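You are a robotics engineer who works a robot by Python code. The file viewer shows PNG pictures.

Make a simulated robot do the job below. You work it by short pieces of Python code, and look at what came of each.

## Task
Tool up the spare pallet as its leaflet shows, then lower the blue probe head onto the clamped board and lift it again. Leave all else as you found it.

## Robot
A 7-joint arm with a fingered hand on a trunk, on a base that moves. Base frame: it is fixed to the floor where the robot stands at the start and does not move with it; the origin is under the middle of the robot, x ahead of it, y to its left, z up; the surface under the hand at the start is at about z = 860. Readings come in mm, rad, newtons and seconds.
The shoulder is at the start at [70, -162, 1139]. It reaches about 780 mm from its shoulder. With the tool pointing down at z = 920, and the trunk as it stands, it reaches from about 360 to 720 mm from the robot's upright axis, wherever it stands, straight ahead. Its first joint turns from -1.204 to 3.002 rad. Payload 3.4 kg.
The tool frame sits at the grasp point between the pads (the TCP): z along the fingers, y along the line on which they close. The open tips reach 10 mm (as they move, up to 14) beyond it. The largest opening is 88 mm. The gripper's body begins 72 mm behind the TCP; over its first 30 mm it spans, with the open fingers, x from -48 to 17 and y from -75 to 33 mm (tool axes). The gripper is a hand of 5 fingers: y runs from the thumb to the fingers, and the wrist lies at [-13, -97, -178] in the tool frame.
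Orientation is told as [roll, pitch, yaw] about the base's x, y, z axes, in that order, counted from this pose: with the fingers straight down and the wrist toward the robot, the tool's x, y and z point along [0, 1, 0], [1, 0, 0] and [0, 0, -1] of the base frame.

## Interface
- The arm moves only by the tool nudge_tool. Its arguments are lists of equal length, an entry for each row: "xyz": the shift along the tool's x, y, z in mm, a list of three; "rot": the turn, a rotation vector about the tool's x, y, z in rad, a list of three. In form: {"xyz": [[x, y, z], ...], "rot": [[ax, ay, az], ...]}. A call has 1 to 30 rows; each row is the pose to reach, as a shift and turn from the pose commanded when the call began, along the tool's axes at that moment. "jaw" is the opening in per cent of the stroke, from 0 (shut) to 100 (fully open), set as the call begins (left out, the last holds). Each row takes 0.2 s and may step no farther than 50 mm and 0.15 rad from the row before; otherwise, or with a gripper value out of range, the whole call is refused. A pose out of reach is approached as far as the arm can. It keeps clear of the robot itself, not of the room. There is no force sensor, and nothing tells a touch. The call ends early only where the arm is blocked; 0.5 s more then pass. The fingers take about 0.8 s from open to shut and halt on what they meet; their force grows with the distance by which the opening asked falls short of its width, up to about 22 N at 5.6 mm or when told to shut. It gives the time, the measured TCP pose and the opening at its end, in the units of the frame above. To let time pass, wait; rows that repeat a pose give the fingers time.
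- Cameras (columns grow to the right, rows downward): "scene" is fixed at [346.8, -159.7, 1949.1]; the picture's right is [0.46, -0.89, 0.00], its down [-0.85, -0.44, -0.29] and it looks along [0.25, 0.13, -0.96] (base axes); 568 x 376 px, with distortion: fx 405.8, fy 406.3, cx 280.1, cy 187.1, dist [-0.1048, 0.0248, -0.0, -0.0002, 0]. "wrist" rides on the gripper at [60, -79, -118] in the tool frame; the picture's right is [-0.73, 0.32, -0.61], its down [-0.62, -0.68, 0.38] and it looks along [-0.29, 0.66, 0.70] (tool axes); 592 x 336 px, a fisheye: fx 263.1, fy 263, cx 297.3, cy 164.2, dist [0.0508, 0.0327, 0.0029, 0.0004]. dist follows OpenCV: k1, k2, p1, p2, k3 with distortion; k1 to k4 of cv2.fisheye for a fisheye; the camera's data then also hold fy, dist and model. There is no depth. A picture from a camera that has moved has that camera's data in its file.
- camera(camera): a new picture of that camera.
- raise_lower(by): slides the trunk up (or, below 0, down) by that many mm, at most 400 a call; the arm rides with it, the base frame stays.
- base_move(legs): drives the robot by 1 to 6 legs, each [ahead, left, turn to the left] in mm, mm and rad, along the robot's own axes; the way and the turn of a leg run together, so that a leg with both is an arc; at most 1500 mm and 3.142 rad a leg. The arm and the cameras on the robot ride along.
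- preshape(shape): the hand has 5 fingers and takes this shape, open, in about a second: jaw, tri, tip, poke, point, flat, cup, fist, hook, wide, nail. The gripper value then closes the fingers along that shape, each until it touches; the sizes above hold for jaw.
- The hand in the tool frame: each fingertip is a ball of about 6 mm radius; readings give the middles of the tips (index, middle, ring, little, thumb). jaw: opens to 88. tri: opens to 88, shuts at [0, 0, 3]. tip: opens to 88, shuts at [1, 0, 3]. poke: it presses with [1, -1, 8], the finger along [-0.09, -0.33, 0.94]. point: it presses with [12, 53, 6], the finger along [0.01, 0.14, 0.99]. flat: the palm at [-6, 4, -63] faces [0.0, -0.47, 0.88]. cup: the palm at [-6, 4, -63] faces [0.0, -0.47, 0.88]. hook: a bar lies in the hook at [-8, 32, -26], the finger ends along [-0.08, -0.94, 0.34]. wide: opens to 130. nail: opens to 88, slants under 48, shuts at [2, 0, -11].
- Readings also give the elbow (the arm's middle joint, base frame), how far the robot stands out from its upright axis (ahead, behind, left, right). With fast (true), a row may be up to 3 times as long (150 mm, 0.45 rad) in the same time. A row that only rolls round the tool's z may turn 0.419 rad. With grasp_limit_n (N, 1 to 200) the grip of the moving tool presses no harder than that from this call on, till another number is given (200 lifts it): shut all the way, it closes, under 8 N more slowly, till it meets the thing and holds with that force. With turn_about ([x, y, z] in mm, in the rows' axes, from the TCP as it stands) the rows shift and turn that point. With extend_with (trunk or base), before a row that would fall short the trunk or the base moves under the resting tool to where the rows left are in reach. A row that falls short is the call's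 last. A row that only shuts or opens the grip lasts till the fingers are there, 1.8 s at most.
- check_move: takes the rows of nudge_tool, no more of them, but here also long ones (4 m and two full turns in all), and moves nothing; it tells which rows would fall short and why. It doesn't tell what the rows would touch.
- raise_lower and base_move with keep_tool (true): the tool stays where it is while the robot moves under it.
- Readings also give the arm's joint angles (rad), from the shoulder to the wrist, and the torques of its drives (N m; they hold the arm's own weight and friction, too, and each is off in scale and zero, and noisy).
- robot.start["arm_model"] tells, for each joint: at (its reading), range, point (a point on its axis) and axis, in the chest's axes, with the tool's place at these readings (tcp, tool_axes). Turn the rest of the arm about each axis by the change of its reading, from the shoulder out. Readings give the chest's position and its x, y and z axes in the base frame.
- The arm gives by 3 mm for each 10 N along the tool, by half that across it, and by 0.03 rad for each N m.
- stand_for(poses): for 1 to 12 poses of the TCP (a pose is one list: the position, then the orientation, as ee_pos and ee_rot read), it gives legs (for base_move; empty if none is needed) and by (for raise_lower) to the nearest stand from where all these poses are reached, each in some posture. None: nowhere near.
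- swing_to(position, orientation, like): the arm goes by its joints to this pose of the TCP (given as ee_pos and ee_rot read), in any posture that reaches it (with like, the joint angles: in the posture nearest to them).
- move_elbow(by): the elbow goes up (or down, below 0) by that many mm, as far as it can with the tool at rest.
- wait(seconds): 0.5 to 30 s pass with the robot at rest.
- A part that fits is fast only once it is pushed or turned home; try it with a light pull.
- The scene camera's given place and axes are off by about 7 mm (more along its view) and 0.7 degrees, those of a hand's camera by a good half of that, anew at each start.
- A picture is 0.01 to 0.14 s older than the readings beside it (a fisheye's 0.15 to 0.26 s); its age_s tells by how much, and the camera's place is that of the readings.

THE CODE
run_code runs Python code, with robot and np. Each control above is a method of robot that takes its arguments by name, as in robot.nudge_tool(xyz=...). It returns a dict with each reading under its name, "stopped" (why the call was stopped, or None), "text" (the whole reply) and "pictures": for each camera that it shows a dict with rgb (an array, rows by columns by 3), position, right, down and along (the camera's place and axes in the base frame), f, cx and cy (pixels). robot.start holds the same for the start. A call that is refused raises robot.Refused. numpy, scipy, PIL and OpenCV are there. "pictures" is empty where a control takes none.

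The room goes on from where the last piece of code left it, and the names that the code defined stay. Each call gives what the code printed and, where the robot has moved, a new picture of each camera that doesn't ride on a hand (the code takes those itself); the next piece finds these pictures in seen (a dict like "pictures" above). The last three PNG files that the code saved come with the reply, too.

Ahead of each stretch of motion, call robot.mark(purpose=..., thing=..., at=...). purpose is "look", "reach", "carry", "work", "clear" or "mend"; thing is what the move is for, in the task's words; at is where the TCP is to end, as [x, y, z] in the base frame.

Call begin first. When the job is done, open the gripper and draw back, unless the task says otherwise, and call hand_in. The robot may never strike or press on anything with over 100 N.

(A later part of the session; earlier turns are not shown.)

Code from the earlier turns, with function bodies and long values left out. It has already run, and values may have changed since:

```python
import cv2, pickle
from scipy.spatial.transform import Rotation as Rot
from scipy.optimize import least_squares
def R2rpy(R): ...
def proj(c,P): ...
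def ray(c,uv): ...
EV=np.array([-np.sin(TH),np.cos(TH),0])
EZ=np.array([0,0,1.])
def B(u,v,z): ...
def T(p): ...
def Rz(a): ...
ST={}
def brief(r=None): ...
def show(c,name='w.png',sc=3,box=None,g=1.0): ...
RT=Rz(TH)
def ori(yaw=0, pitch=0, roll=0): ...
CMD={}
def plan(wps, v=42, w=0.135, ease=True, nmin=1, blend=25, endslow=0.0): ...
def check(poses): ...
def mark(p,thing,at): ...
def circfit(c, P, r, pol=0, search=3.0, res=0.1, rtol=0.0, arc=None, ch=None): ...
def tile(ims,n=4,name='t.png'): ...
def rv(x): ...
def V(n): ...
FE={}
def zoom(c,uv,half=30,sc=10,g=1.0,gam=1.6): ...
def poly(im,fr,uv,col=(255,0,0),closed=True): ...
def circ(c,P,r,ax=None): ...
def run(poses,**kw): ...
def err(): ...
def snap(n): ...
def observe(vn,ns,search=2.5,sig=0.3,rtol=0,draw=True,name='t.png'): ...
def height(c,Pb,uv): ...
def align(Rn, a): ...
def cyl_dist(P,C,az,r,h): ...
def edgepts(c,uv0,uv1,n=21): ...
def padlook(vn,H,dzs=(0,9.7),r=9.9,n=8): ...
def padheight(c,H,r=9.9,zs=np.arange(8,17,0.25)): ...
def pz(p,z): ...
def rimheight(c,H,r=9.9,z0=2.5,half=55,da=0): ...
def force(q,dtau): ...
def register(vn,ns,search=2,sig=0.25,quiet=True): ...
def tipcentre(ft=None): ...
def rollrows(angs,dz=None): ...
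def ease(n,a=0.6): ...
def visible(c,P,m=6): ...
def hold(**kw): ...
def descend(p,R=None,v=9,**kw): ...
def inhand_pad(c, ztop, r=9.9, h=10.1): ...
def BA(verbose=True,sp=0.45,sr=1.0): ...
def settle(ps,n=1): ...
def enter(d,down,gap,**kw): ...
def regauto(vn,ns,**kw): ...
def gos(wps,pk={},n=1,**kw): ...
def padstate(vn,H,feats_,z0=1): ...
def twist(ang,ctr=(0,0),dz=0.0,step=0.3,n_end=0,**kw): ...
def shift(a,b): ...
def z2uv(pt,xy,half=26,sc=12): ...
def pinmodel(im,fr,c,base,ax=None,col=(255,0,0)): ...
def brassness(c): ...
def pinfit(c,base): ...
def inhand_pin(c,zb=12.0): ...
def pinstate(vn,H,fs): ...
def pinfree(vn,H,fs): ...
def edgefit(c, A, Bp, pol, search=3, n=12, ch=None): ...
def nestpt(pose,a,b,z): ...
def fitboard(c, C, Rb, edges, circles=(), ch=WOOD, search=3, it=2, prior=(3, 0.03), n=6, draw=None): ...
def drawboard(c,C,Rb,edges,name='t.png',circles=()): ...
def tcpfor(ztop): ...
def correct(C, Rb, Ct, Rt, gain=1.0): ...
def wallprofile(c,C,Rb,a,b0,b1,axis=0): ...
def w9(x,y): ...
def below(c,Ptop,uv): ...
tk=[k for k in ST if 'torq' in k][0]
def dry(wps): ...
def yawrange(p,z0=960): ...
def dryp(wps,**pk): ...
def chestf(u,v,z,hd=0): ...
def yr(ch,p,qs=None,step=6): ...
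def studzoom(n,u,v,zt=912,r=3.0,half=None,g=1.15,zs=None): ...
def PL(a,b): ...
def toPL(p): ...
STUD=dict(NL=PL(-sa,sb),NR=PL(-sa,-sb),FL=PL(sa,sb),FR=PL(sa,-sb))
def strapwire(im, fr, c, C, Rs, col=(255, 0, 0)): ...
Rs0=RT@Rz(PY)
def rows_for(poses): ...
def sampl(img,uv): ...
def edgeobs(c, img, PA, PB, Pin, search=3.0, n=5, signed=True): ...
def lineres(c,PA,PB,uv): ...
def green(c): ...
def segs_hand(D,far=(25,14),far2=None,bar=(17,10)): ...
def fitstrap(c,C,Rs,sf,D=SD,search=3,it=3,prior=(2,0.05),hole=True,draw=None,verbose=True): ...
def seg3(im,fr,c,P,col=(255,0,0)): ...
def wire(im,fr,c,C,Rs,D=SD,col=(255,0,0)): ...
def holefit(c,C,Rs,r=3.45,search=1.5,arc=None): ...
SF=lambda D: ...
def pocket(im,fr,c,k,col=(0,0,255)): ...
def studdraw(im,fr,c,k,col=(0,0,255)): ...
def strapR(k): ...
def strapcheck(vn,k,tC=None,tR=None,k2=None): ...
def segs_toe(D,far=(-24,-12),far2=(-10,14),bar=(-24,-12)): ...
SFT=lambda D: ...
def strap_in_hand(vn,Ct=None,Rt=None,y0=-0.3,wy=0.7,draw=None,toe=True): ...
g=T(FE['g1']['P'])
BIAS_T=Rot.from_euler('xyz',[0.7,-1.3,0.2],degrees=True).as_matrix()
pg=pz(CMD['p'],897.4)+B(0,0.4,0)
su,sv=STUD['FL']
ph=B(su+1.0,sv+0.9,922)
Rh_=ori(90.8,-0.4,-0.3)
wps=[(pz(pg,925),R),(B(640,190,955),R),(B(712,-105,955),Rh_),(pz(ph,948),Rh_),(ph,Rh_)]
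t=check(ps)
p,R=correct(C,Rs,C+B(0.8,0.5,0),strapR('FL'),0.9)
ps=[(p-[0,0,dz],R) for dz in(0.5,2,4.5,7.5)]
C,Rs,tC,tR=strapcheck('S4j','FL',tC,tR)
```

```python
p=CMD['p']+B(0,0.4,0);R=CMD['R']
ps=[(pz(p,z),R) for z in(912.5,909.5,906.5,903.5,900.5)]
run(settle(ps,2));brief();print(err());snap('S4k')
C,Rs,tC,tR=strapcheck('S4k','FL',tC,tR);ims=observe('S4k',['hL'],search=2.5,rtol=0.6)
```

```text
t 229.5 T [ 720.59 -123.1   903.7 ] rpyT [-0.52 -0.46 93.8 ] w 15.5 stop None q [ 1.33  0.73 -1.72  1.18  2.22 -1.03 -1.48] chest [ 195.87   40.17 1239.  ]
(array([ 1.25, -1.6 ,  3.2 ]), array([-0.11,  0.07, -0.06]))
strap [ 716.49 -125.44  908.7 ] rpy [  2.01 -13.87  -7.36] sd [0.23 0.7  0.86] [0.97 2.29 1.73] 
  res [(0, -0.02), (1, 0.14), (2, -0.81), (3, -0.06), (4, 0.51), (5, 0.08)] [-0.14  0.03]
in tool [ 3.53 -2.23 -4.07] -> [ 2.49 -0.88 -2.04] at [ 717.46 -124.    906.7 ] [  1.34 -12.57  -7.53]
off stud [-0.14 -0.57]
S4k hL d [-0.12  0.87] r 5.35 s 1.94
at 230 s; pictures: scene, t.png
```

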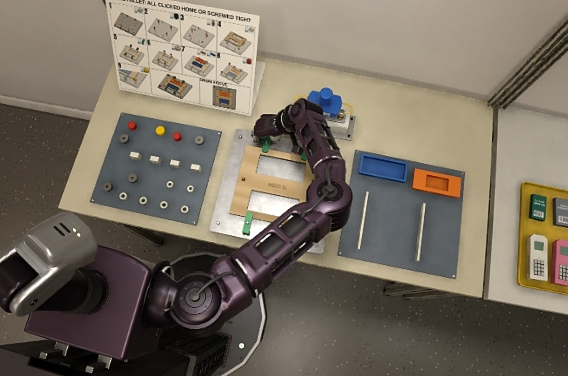

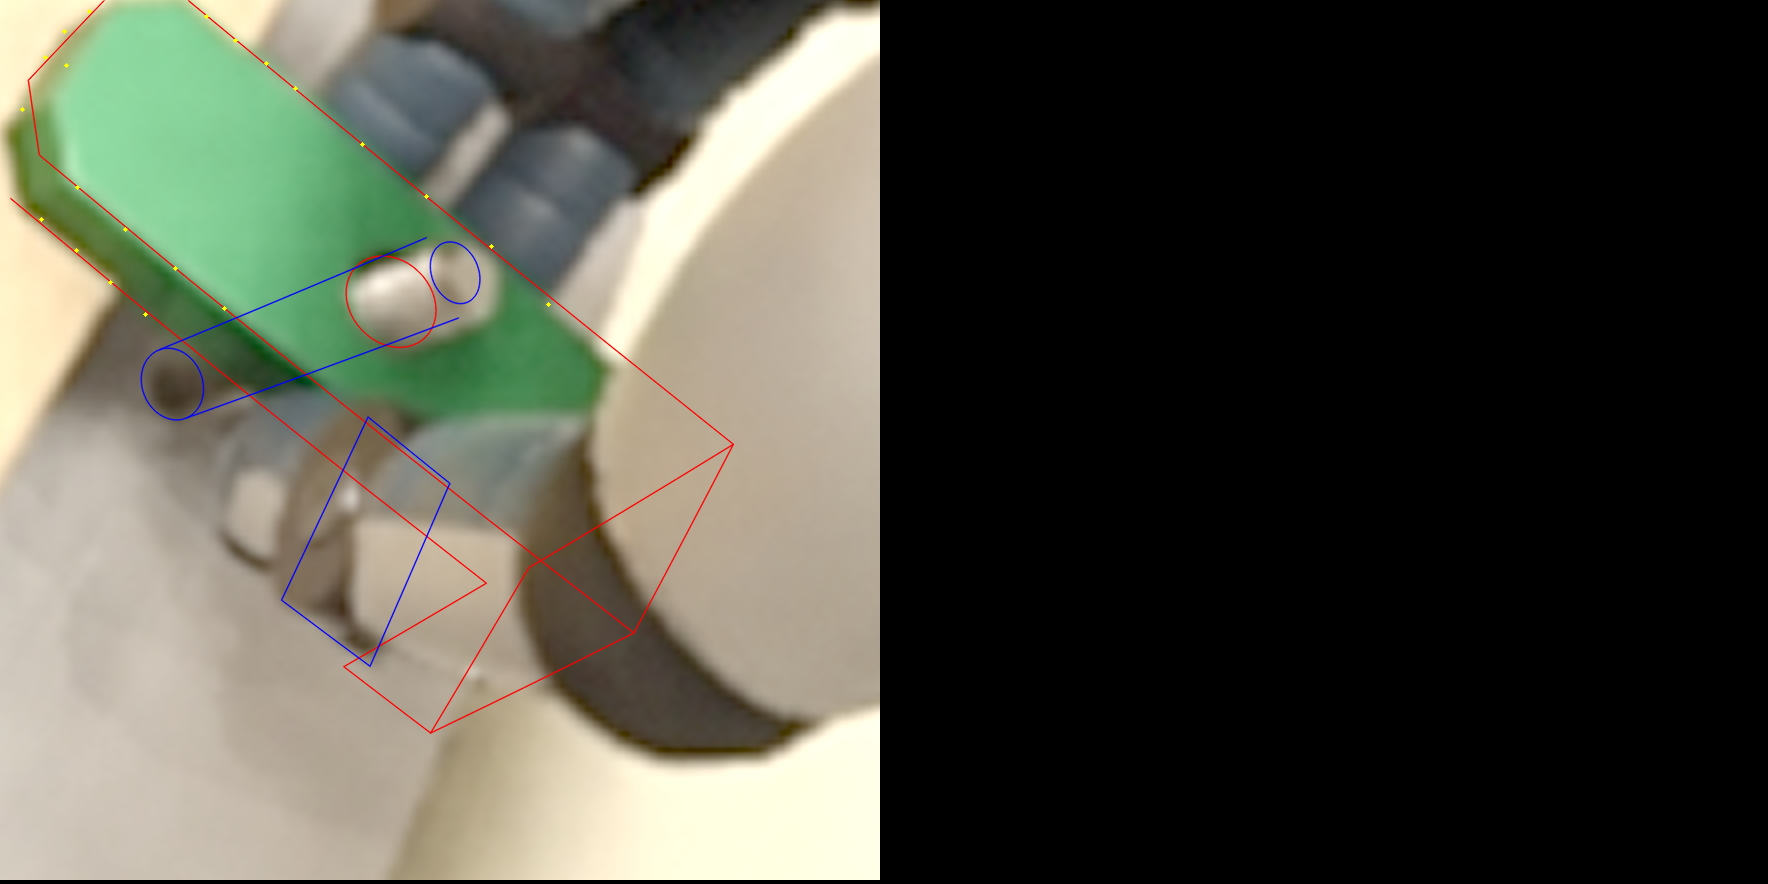

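```python
o=[]
for vn,k,d in(('S3k','FR',(1.0,-0.3)),('S4k','FL',(0.3,0.3))):
    c=V(vn);Cs=B(STUD[k][0]+d[0],STUD[k][1]+d[1],904.4)
    z,fr=zoom(c,proj(c,Cs+B(-5,0,-3))[0],48,9,1.4,1.8);wire(z,fr,c,Cs,strapR(k));o.append(z)
    fitstrap(c,Cs,strapR(k)@BIAS_T,SFT,search=1.5,prior=(1,0.02))
tile(o,2)
```

```text
strap [ 720.63 -233.77  903.98] rpy [ 0.93 -1.33  1.47] sd [0.12 0.33 0.43] [0.64 0.65 0.51] 
  res [(0, 0.04), (1, -0.09), (2, -0.03), (3, 0.0), (4, -0.03), (5, 0.02)] [0.07 0.01]
strap [ 718.4  -122.64  904.79] rpy [ 1.66 -2.42  0.89] sd [0.12 0.38 0.49] [0.75 0.79 0.61] 
  res [(0, 0.06), (1, -0.23), (2, -0.19), (3, -0.06), (4, 0.11), (5, 0.02)] [ 0.07 -0.15]
at 230 s; pictures: t.png
```

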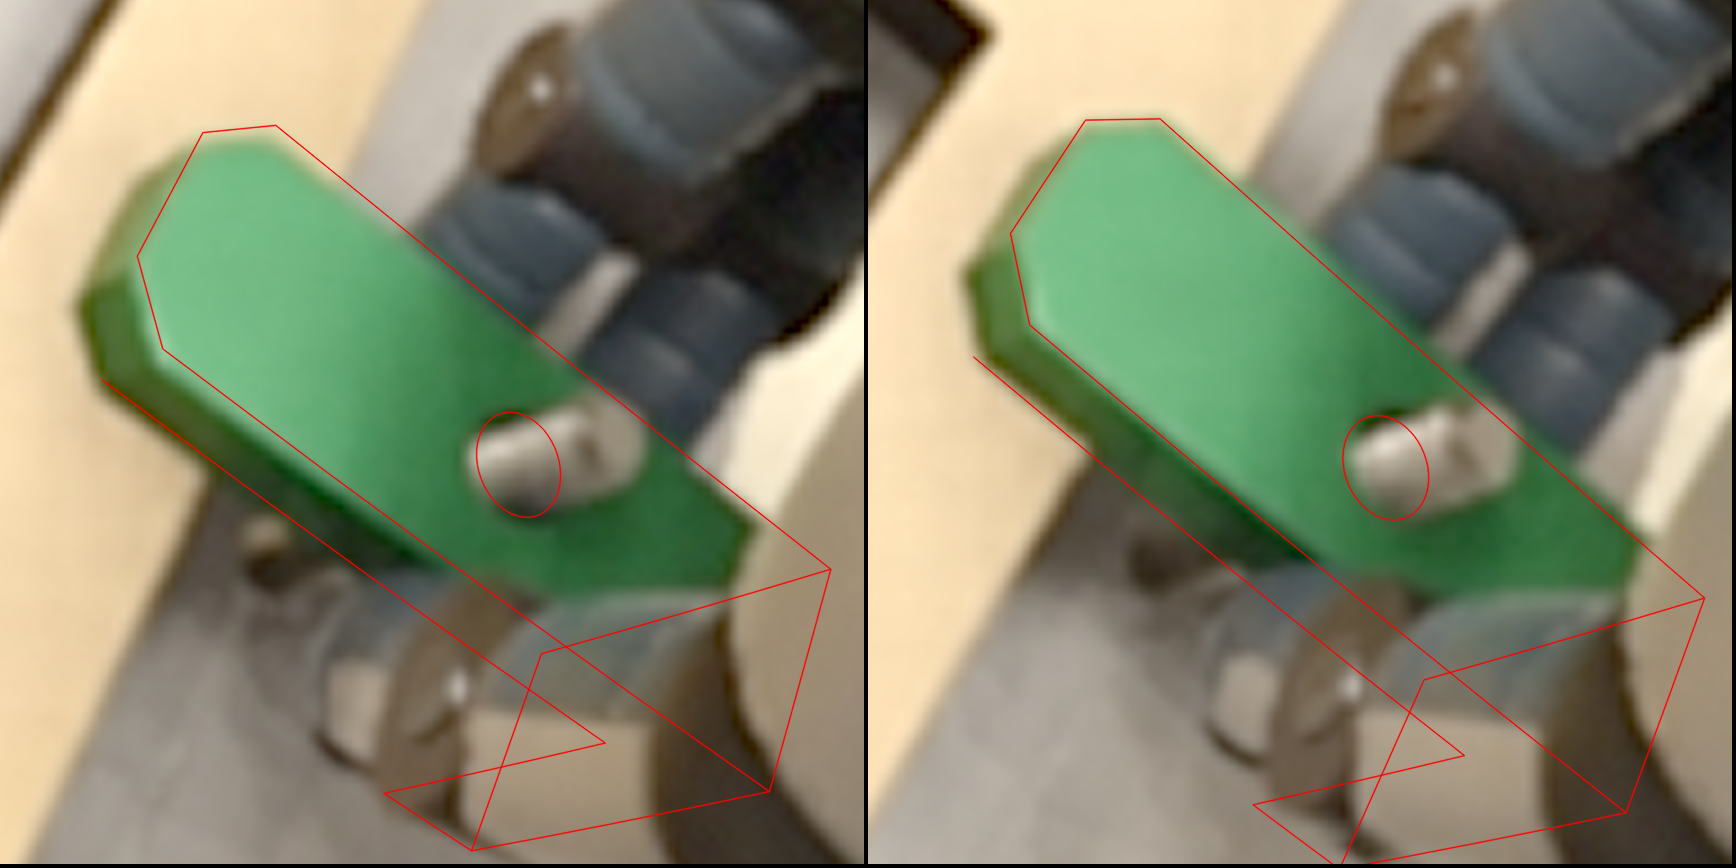

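```python
p=CMD['p'].copy();R=CMD['R']
run([(pz(p,898.5),R),(pz(p,898.5),R)]);brief()
g=T(FE['n4']['P']);ph=B(g[0]+0.5,g[1]+0.5,897)
mark('clear','green strap',pz(p,930))
run([(pz(p,901),R),(pz(p,903),R)],jaw=46,grasp_limit_n=20)
mark('reach','knurled nut',ph)
wps=[(pz(p,934),R),(B(700,40,930),ori(100)),(ph,ori(100))]
ps=settle(plan(wps,v=40,w=0.148,endslow=1.0,blend=16),2);t=check(ps);print(len(ps),t[:300])
if 'short' not in t:
    run(ps);brief();print(err(),ST['fingertips']);snap('U1');c=V('U1');show(c,'w.png',2)
    ims=observe('U1',['n4'],search=3,rtol=0.6)
    z,fr=zoom(c,proj(c,FE['n4']['P']-[0,0,6])[0],40,10,1.3,1.8);tile([z]+ims,2)
```

```text
t 230.0 T [ 720.62 -123.    903.3 ] rpyT [-0.52 -0.46 93.8 ] w 15.5 stop None q [ 1.33  0.73 -1.72  1.18  2.22 -1.03 -1.49] chest [ 195.36   40.21 1239.  ]
11 every row is in reach
fingertips at the last pose, as now bent (base frame): [[633.0, 267.0, 895.0], [647.0, 273.0, 895.0], [673.0, 249.0, 948.0], [682.0, 253.0, 955.0], [662.0, 223.0, 896.0]]
t 233.6 T [693.05  69.29 898.3 ] rpyT [  0.06   0.06 100.05] w 40.6 stop None q [ 1.36  0.36 -1.81  1.26  2.08 -0.84 -1.13] chest [ 197.1    42.43 1240.4 ]
(array([ 0.36, -1.05,  1.3 ]), array([-0.07,  0.05,  0.05])) [[8.8, 25.9, 3.9], [-6.8, 25.9, 3.4], [-20.9, -6.5, -46.6], [-31.5, -7.2, -51.9], [0.3, -26.8, 2.1]]
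U1 n4 d [0.72 0.96] r 13.1 s 0.81
at 234 s; pictures: scene, w.png, t.png
```

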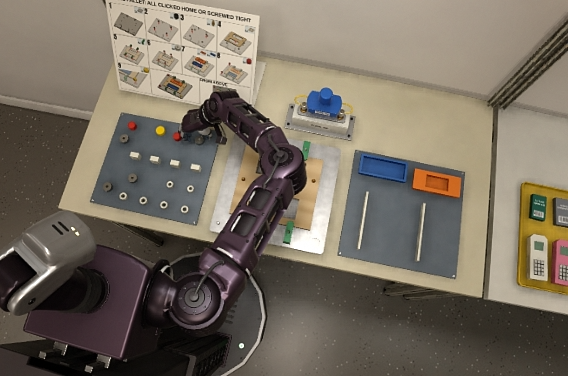

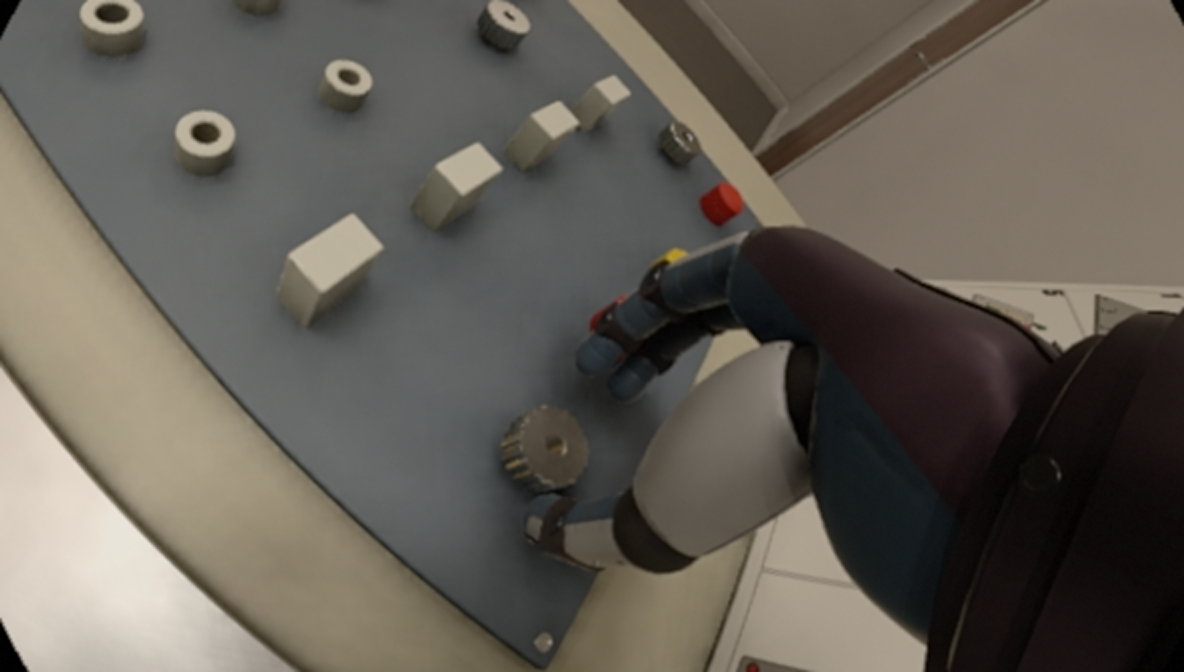

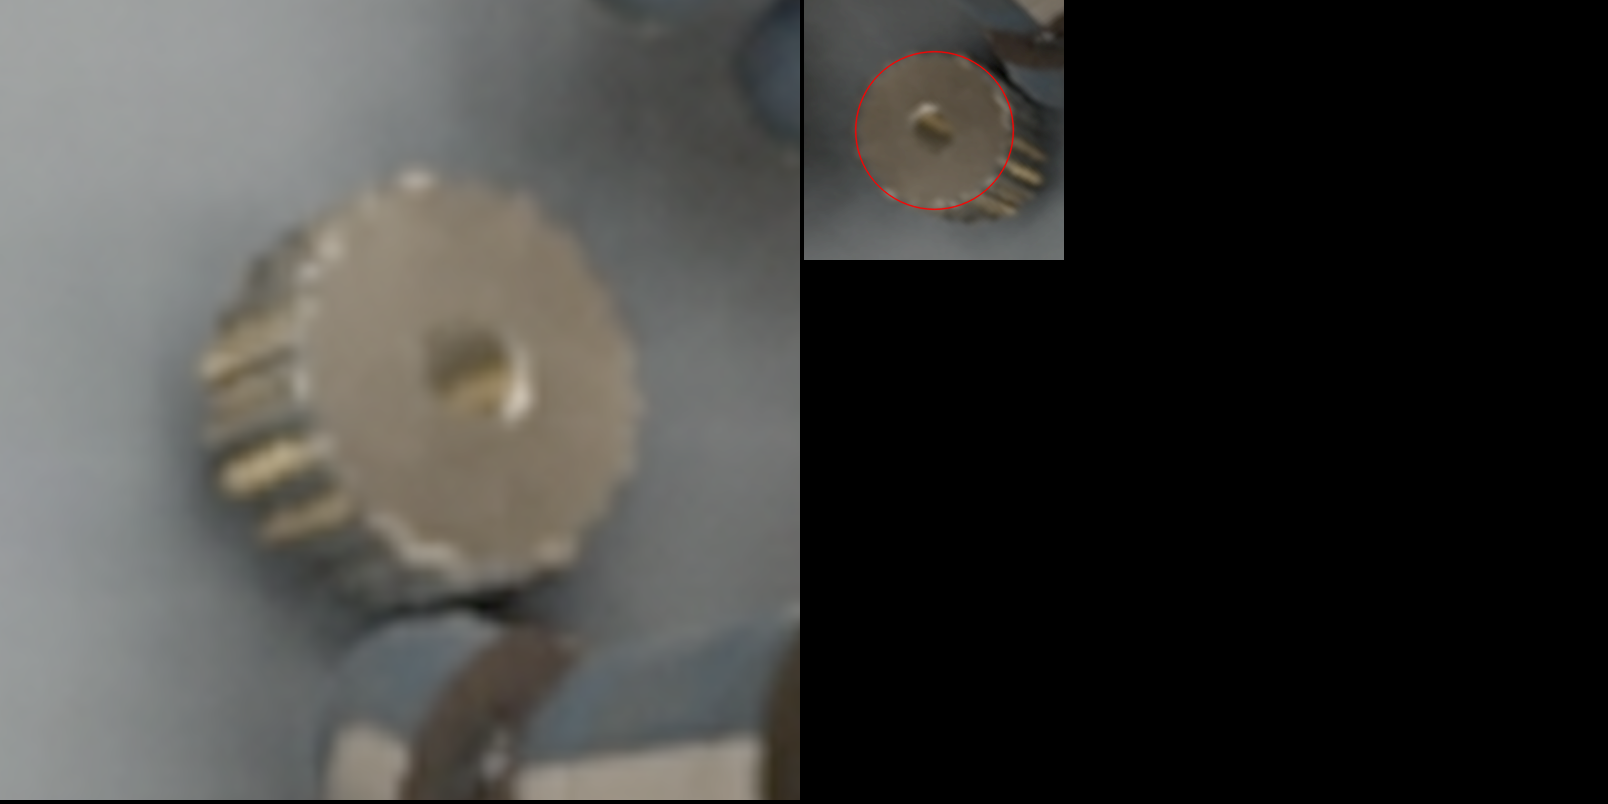

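```python
c=V('U1');P,r_,s=circfit(c,FE['n4']['P'],12.9,0,3);print(T(P),c['tR'].T@(P-c['tp']),T(c['tp']))
def nutdraw(c,P,ax=None,h=15,r=12.9,half=34,sc=12,g=1.3):
    z,fr=zoom(c,proj(c,P-[0,0,6])[0],half,sc,g,1.8)
    up=EZ if ax is None else ax;a=np.cross(EV,up);a/=np.linalg.norm(a);b=np.cross(up,a)
    poly(z,fr,circ(c,P,r,(a,b)));poly(z,fr,circ(c,P,3.3,(a,b)));poly(z,fr,circ(c,P-h*up,r,(a,b)),(0,255,0));return z,fr
o=[nutdraw(c,P)[0]]
for vn,n in(('S1','n4'),('S2','n4'),('B10','n4'),('S4','n3'),('S4','n2')):
    c=V(vn);Q,r_,s=circfit(c,FE[n]['P'],12.8,FE[n]['pol'],3);print(vn,n,T(Q));o.append(nutdraw(c,Q,half=26,sc=11)[0])
tile(o,3)
```

```text
[693.07  70.48 881.58] [ 0.3   0.66 17.18] [693.5   69.88 898.76]
S1 n4 [691.52  69.17 881.58]
S2 n4 [692.93  69.78 881.58]
B10 n4 [692.83  69.42 881.58]
S4 n3 [541.01 222.94 881.59]
S4 n2 [500.37 285.78 881.6 ]
at 234 s; pictures: none, as the robot has not moved
```

View /tmp/t.png

```text
The path /tmp/t.png does not exist. Please provide a valid path.
```

```python
import os;print(os.getcwd());tile(o,3,'nuts.png')
```

```text
/workdir/runs/start0
at 234 s; pictures: none, as the robot has not moved
```

```python
tile([cv2.resize(x,(560,560),interpolation=cv2.INTER_AREA) for x in o],3,'t.png')
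```

```text
at 234 s; pictures: t.png
```

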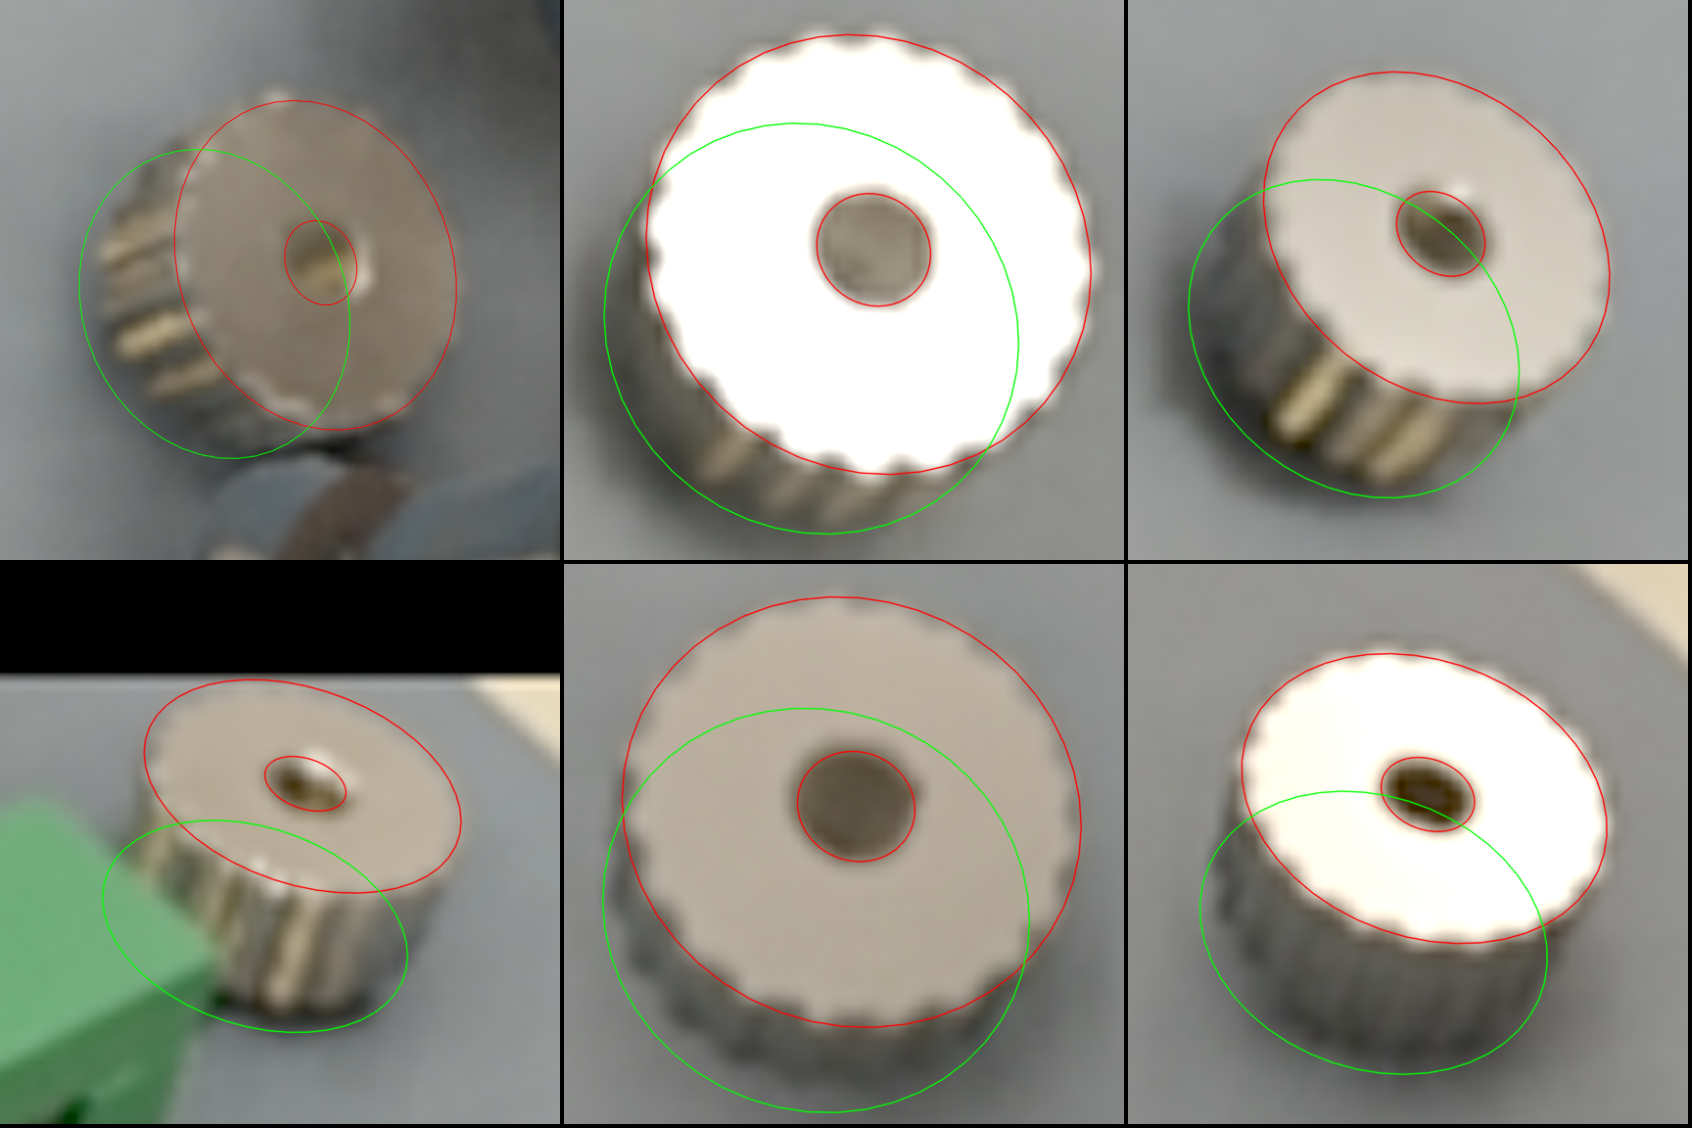

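```python
R=CMD['R'];pg=pz(CMD['p']+R@np.array([-0.3,0.7,0])+B(-0.6,0.3,0),877.6)
mark('reach','knurled nut',pg)
run(plan([(pg,R)],v=9),jaw=42)
hold(jaw=0,grasp_limit_n=7);brief();print(ST['fingertips'],tipcentre());snap('U1g')
su,sv=STUD['FL'];Rh_=ori(104);ph=B(su,sv+0.8,927.5)
wps=[(pz(pg,900),R),(B(700,30,938),R),(B(716,-110,942),Rh_),(ph,Rh_)]
ps=settle(plan(wps,v=38,w=0.148,endslow=1.2,blend=14),3);t=check(ps);print(len(ps),t[:300])
print(check(ps+[(ph,ori(y)) for y in range(90,-111,-15)])[:300])
if 'short' not in t:
    mark('carry','knurled nut',ph)
    run(ps);brief();print(err(),ST['fingertips'],tipcentre());snap('U1h');c=V('U1h');show(c,'w.png',2)
    z,fr=zoom(c,proj(c,c['tp']-[0,0,10])[0],48,10,1.4,1.8);wire(z,fr,c,B(su,sv,904.5),strapR('FL'));studdraw(z,fr,c,'FL');tile([z],1);ims=observe('U1h',['hL'],search=2.5,rtol=0.6)
```

```text
t 236.1 T [692.46  70.17 877.9 ] rpyT [  0.06   0.06 100.05] w 20.4 stop None q [ 1.31  0.34 -1.8   1.22  2.07 -0.83 -1.17] chest [ 197.29   42.38 1240.4 ]
[[6.8, 15.2, 2.9], [-6.7, 15.1, 3.3], [-19.7, -6.2, -48.2], [-29.6, -6.3, -52.6], [0.1, -17.8, 2.2]] (array([ 0.17, -0.63]), np.float64(17.166696292781854))
12 every row is in reach
fingertips at the last pose, as now bent (base frame): [[712.0, 76.0, 926.0], [724.0, 83.0, 926.0], [747.0, 72.0, 977.0], [755.0, 75.0, 982.0], [734.0, 51.0, 927.0]]
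every row is in reach
fingertips at the last pose, as now bent (base frame): [[732.0, 52.0, 926.0], [718.0, 52.0, 926.0], [704.0, 73.0, 977.0], [695.0, 74.0, 982.0], [725.0, 85.0, 927.0]]
t 238.6 T [ 718.04 -123.76  929.4 ] rpyT [ -0.06   0.06 104.12] w 18.4 stop None q [ 1.38  0.69 -1.71  1.13  2.22 -1.21 -1.59] chest [ 197.01   41.32 1238.5 ]
(array([ 0.43, -1.13,  1.9 ]), array([-0.04, -0.07,  0.12])) [[6.8, 15.2, 2.9], [-7.6, 14.7, 2.2], [-21.2, -3.7, -55.1], [-30.5, -5.4, -58.0], [0.5, -18.2, 2.6]] (array([ 0.15, -0.84]), np.float64(17.364073657473213))
U1h hL d [ 0.1  -0.15] r 5.23 s 1.94
at 239 s; pictures: scene, w.png, t.png
```

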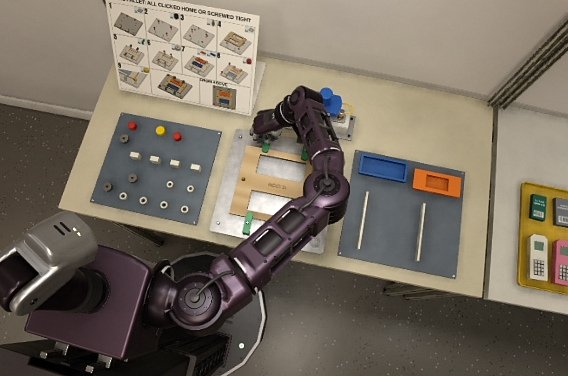

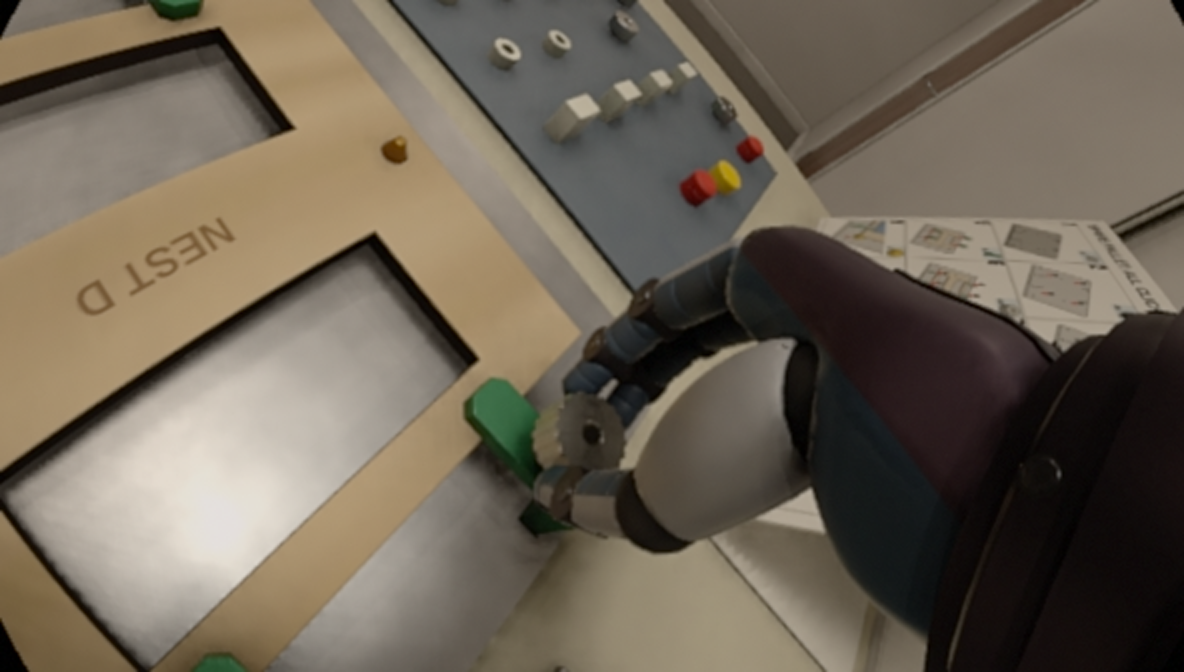

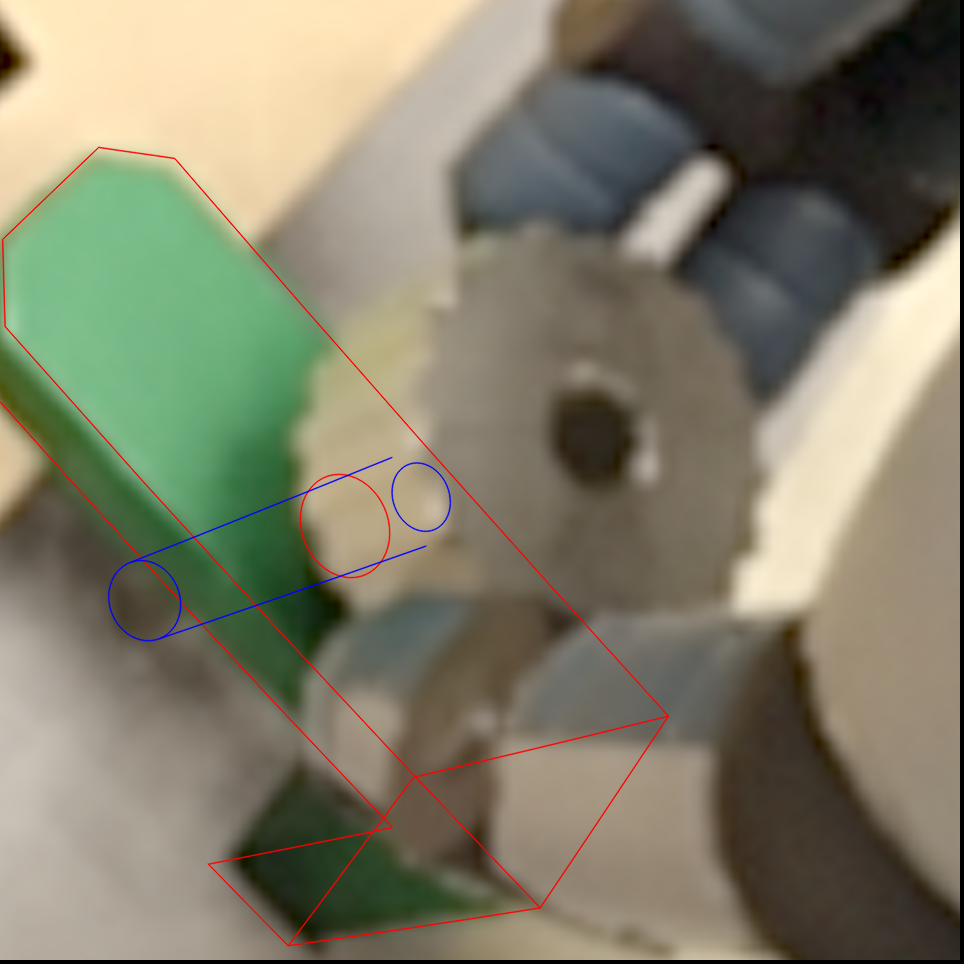

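```python
def arcobs(c,img,C,a,b,r,angs,search=2.5,signed=0,w=5):
    out=[]
    for t in np.radians(angs):
        f=lambda t,rr=r:C+rr*(np.cos(t)*a+np.sin(t)*b)
        p0,m,p1,mi=proj(c,[f(t-np.radians(w)),f(t),f(t+np.radians(w)),f(t,r-1)])
        d=p1-p0;L=np.linalg.norm(d);d/=L;nn=np.array([-d[1],d[0]]);nn*=np.sign(nn@(mi-m))
        offs=np.arange(-search-1,search+1.001,0.1);uv=m+offs[:,None,None]*nn+np.linspace(-L/2,L/2,5)[None,:,None]*d
        S=np.stack([sampl(img[...,k],uv).reshape(len(offs),5).mean(1) for k in range(img.shape[2])],1)
        g=S[20:]-S[:-20];g=np.linalg.norm(g,axis=1) if not signed else g.mean(1)*signed;i=g.argmax()
        if 0<i<len(g)-1: out.append(m+offs[10+i]*nn)
    return np.array(out).reshape(-1,2)
def circres(c,C,a,b,r,uv):
    n=np.cross(a,b);d=ray(c,uv);t=((C-c['position'])@n)/(d@n);Q=c['position']+d*t[:,None];return np.linalg.norm(Q-C,axis=1)-r
NUT=dict(r=12.6,h=12.,rh=3.1,dh=0.9)
def fitround(c,t0,arcs,ztop=None,sz=0.5,sxy=0.6,stilt=0.03,draw=None,it=3,tilt0=(0,0),half=30):
    # part held upright in the tool frame; arcs: (depth below top, radius, angles about tool z, signed, sigma)
    tc=dict(c);Rt,tp=c['tR'],c['tp'];img=np.sqrt(np.maximum(c['rgbf'],0)+4)
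    x=np.r_[t0,tilt0];t0=np.array(t0,float)
    def geo(x):
        Rr=Rt@rv([x[3],x[4],0]);return tp+Rt@x[:3],Rr[:,0],Rr[:,1],Rr[:,2]
    for k in range(it):
        C,a,b,dn=geo(x);ob=[arcobs(c,img,C+dn*d,a,b,r,an,2.5 if k==0 else 1.3,sg) for d,r,an,sg,s in arcs]
        def res(x):
            C,a,b,dn=geo(x)
            return np.r_[np.concatenate([circres(c,C+dn*A[0],a,b,A[1],uv)/A[4] for A,uv in zip(arcs,ob) if len(uv)]),(x[:2]-t0[:2])/sxy,(x[2]-t0[2])/sz,(x[3:]-tilt0)/stilt]
        r_=least_squares(res,x,x_scale=[1,1,1,.02,.02],loss='soft_l1',f_scale=1.5);x=r_.x
    C,a,b,dn=geo(x)
    print('top in tool',x[:3],'tilt',np.degrees(x[3:]),'res',[round(float(circres(c,C+dn*A[0],a,b,A[1],uv).mean()),2) for A,uv in zip(arcs,ob) if len(uv)],'top at',T(C),'axis',T(dn))
    if draw is not None:
        z,fr=zoom(c,proj(c,C+dn*6)[0],half,int(400/half),1.4,1.8)
        for A,uv in zip(arcs,ob):
            poly(z,fr,circ(c,C+dn*A[0],A[1],(a,b)))
            for p in uv: cv2.circle(z,tuple(((p-fr[:2])*fr[2]).astype(int)),2,(255,255,0),-1)
        draw.append((z,fr))
    return C,dn,x
NARC=[(0,12.6,list(range(55,200,10)),0,0.25),(12,12.6,list(range(-60,30,10)),0,0.3),(0.9,3.0,list(range(0,360,30)),-1,0.25)]
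dr=[];c=V('U1h');C,dn,x=fitround(c,[0.15,-1.0,-2.5],NARC,draw=dr)
c=V('U1g');fitround(c,[0.15,-1.0,-2.5],NARC,draw=dr)
tile([d[0] for d in dr],2);print('bottom',T(C+dn*14)[:2]-STUD['FL'],T(C+dn*14)[2])
```

```text
top in tool [ 0.05 -0.01 -2.48] tilt [1.1  0.85] res [-0.16, 0.04, 0.14] top at [ 717.7  -124.25  932.38] axis [-0.01 -0.02 -1.  ]
top in tool [-0.23 -1.19 -2.37] tilt [0.2  1.06] res [-0.1, 0.01, 0.24] top at [692.76  68.74 880.47] axis [-0.02 -0.01 -1.  ]
bottom [-0.02 -1.17] 918.3827741508051
at 239 s; pictures: t.png
```

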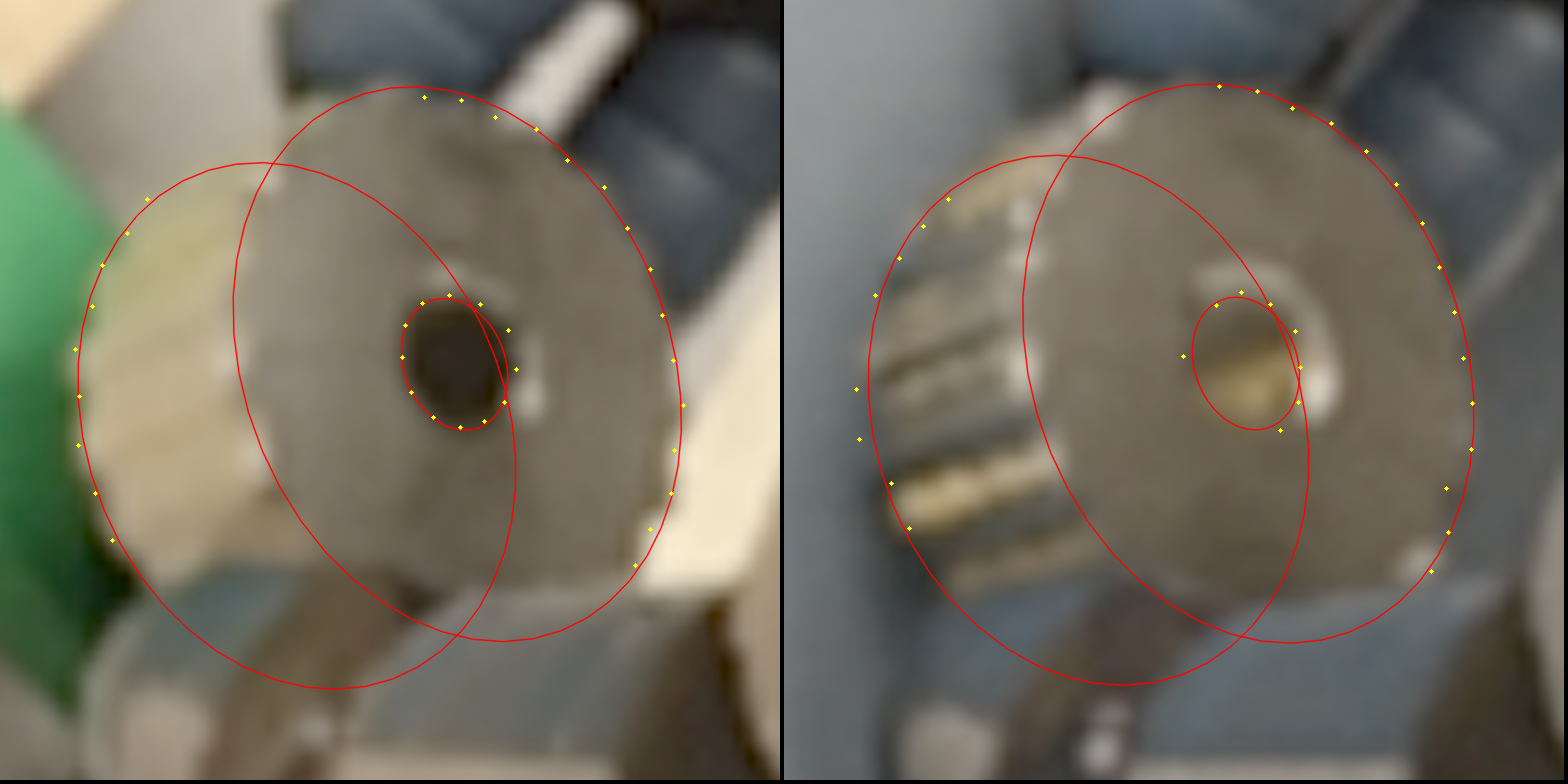

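```python
mark('carry','knurled nut',CMD['p']-[0,0,9])
enter(B(-0.3,1.1,0),9.5,5);hold();brief();print(err(),tipcentre());snap('U1i')
dr=[];c=V('U1i');C,dn,x=fitround(c,x[:3],NARC,draw=dr,sz=1.0);print('bottom',T(C+dn*14)[:2]-STUD['FL'],T(C+dn*14)[2])
z,fr=zoom(c,proj(c,c['tp']-[0,0,10])[0],44,9,1.4,1.8);wire(z,fr,c,B(su,sv,904.5),strapR('FL'));studdraw(z,fr,c,'FL');tile([dr[0][0],z],2);ims=observe('U1i',['hL'],search=2.5,rtol=0.6)
```

```text
t 240.2 T [ 717.37 -122.75  922.1 ] rpyT [ -0.11   0.06 104.12] w 19.2 stop None q [ 1.36  0.68 -1.7   1.12  2.21 -1.2  -1.6 ] chest [ 196.16   40.1  1238.7 ]
(array([ 0.07, -1.23,  4.1 ]), array([-0.03, -0.13,  0.12])) (array([-1.34, -1.21]), np.float64(17.093240271828787))
top in tool [-0.76 -0.35 -2.78] tilt [1.24 0.98] res [-0.15, 0.16, 0.28] top at [ 718.76 -122.84  924.57] axis [-0.01 -0.03 -1.  ]
bottom [1.03 0.22] 910.5786566390052
U1i hL d [0.51 0.24] r 5.19 s 1.92
at 240 s; pictures: scene, t.png
```

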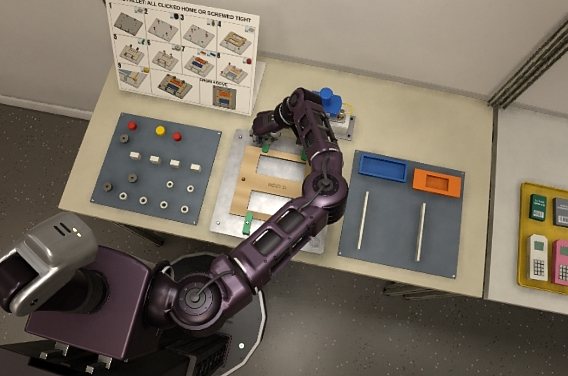

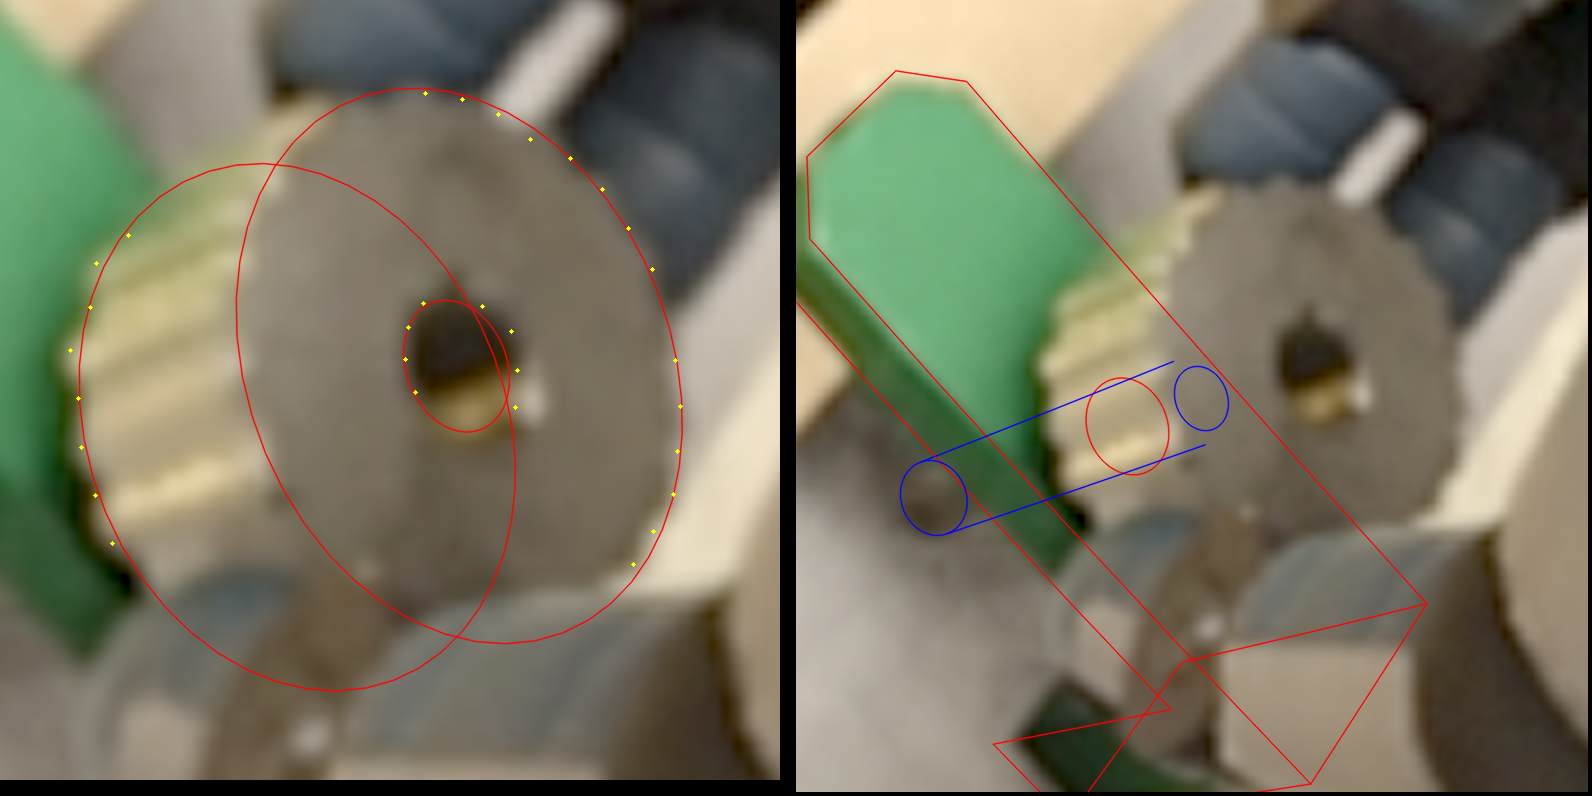

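```python
def yawT(R=None): return np.degrees(R2rpy(RT.T@(CMD['R'] if R is None else R)))[2]
def nutlook(vn,k,t0=(0,-0.5,-2.7),sz=1.5,show_=True):
    dr=[];c=V(vn);C,dn,x=fitround(c,t0,NARC,draw=dr,sz=sz,sxy=1.0)
    # height from the known stud axis
    d=C-c['position'];S=B(*STUD[k],0);s=((S-c['position'])[:2]@d[:2])/(d[:2]@d[:2]);zt=c['position'][2]+s*d[2]
    print('off',T(C)[:2]-STUD[k],'top z',round(C[2],2),'on axis',round(zt,2))
    z,fr=zoom(c,proj(c,C-[0,0,12])[0],44,9,1.4,1.8);wire(z,fr,c,B(*STUD[k],904.5),strapR(k));studdraw(z,fr,c,k)
    if show_: tile([dr[0][0],z],2)
    return C,x
mark('work','knurled nut',CMD['p']-[0,0,1])
t0=np.array(ST[tk])
twist(np.radians(200),ctr=(0,-0.4),dz=-1.0,step=0.24,n_end=3);brief();print(err(),tipcentre(),ST['fingertips'],ST[tk]);snap('U1a');show(V('U1a'),'w.png',2)
C,x=nutlook('U1a','FL')
```

```text
t 244.2 T [ 717.12 -123.31  919.9 ] rpyT [  0.29   0.23 -95.79] w 20.0 stop None q [ 1.72  0.23 -2.4   1.37  1.64 -1.42  2.75] chest [ 197.09   40.47 1240.9 ]
(array([-0.24, -1.  ,  2.9 ]), array([ 0.2 , -0.31,  0.21])) (array([-0.41,  0.18]), np.float64(16.881758069163833)) [[7.1, 15.3, 2.6], [-8.5, 15.0, 3.0], [-21.2, -3.7, -55.1], [-30.5, -5.4, -58.0], [-0.4, -16.7, 2.3]] [12.69, -0.87, 2.15, -1.26, 0.13, -0.04, -0.04]
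top in tool [-0.29  0.88 -3.46] tilt [0.02 3.2 ] res [-0.02, -0.03, 0.09] top at [ 716.92 -123.55  923.75] axis [ 0.06 -0.   -1.  ]
off [-0.68 -0.13] top z 923.75 on axis 924.4
at 244 s; pictures: scene, w.png, t.png
```

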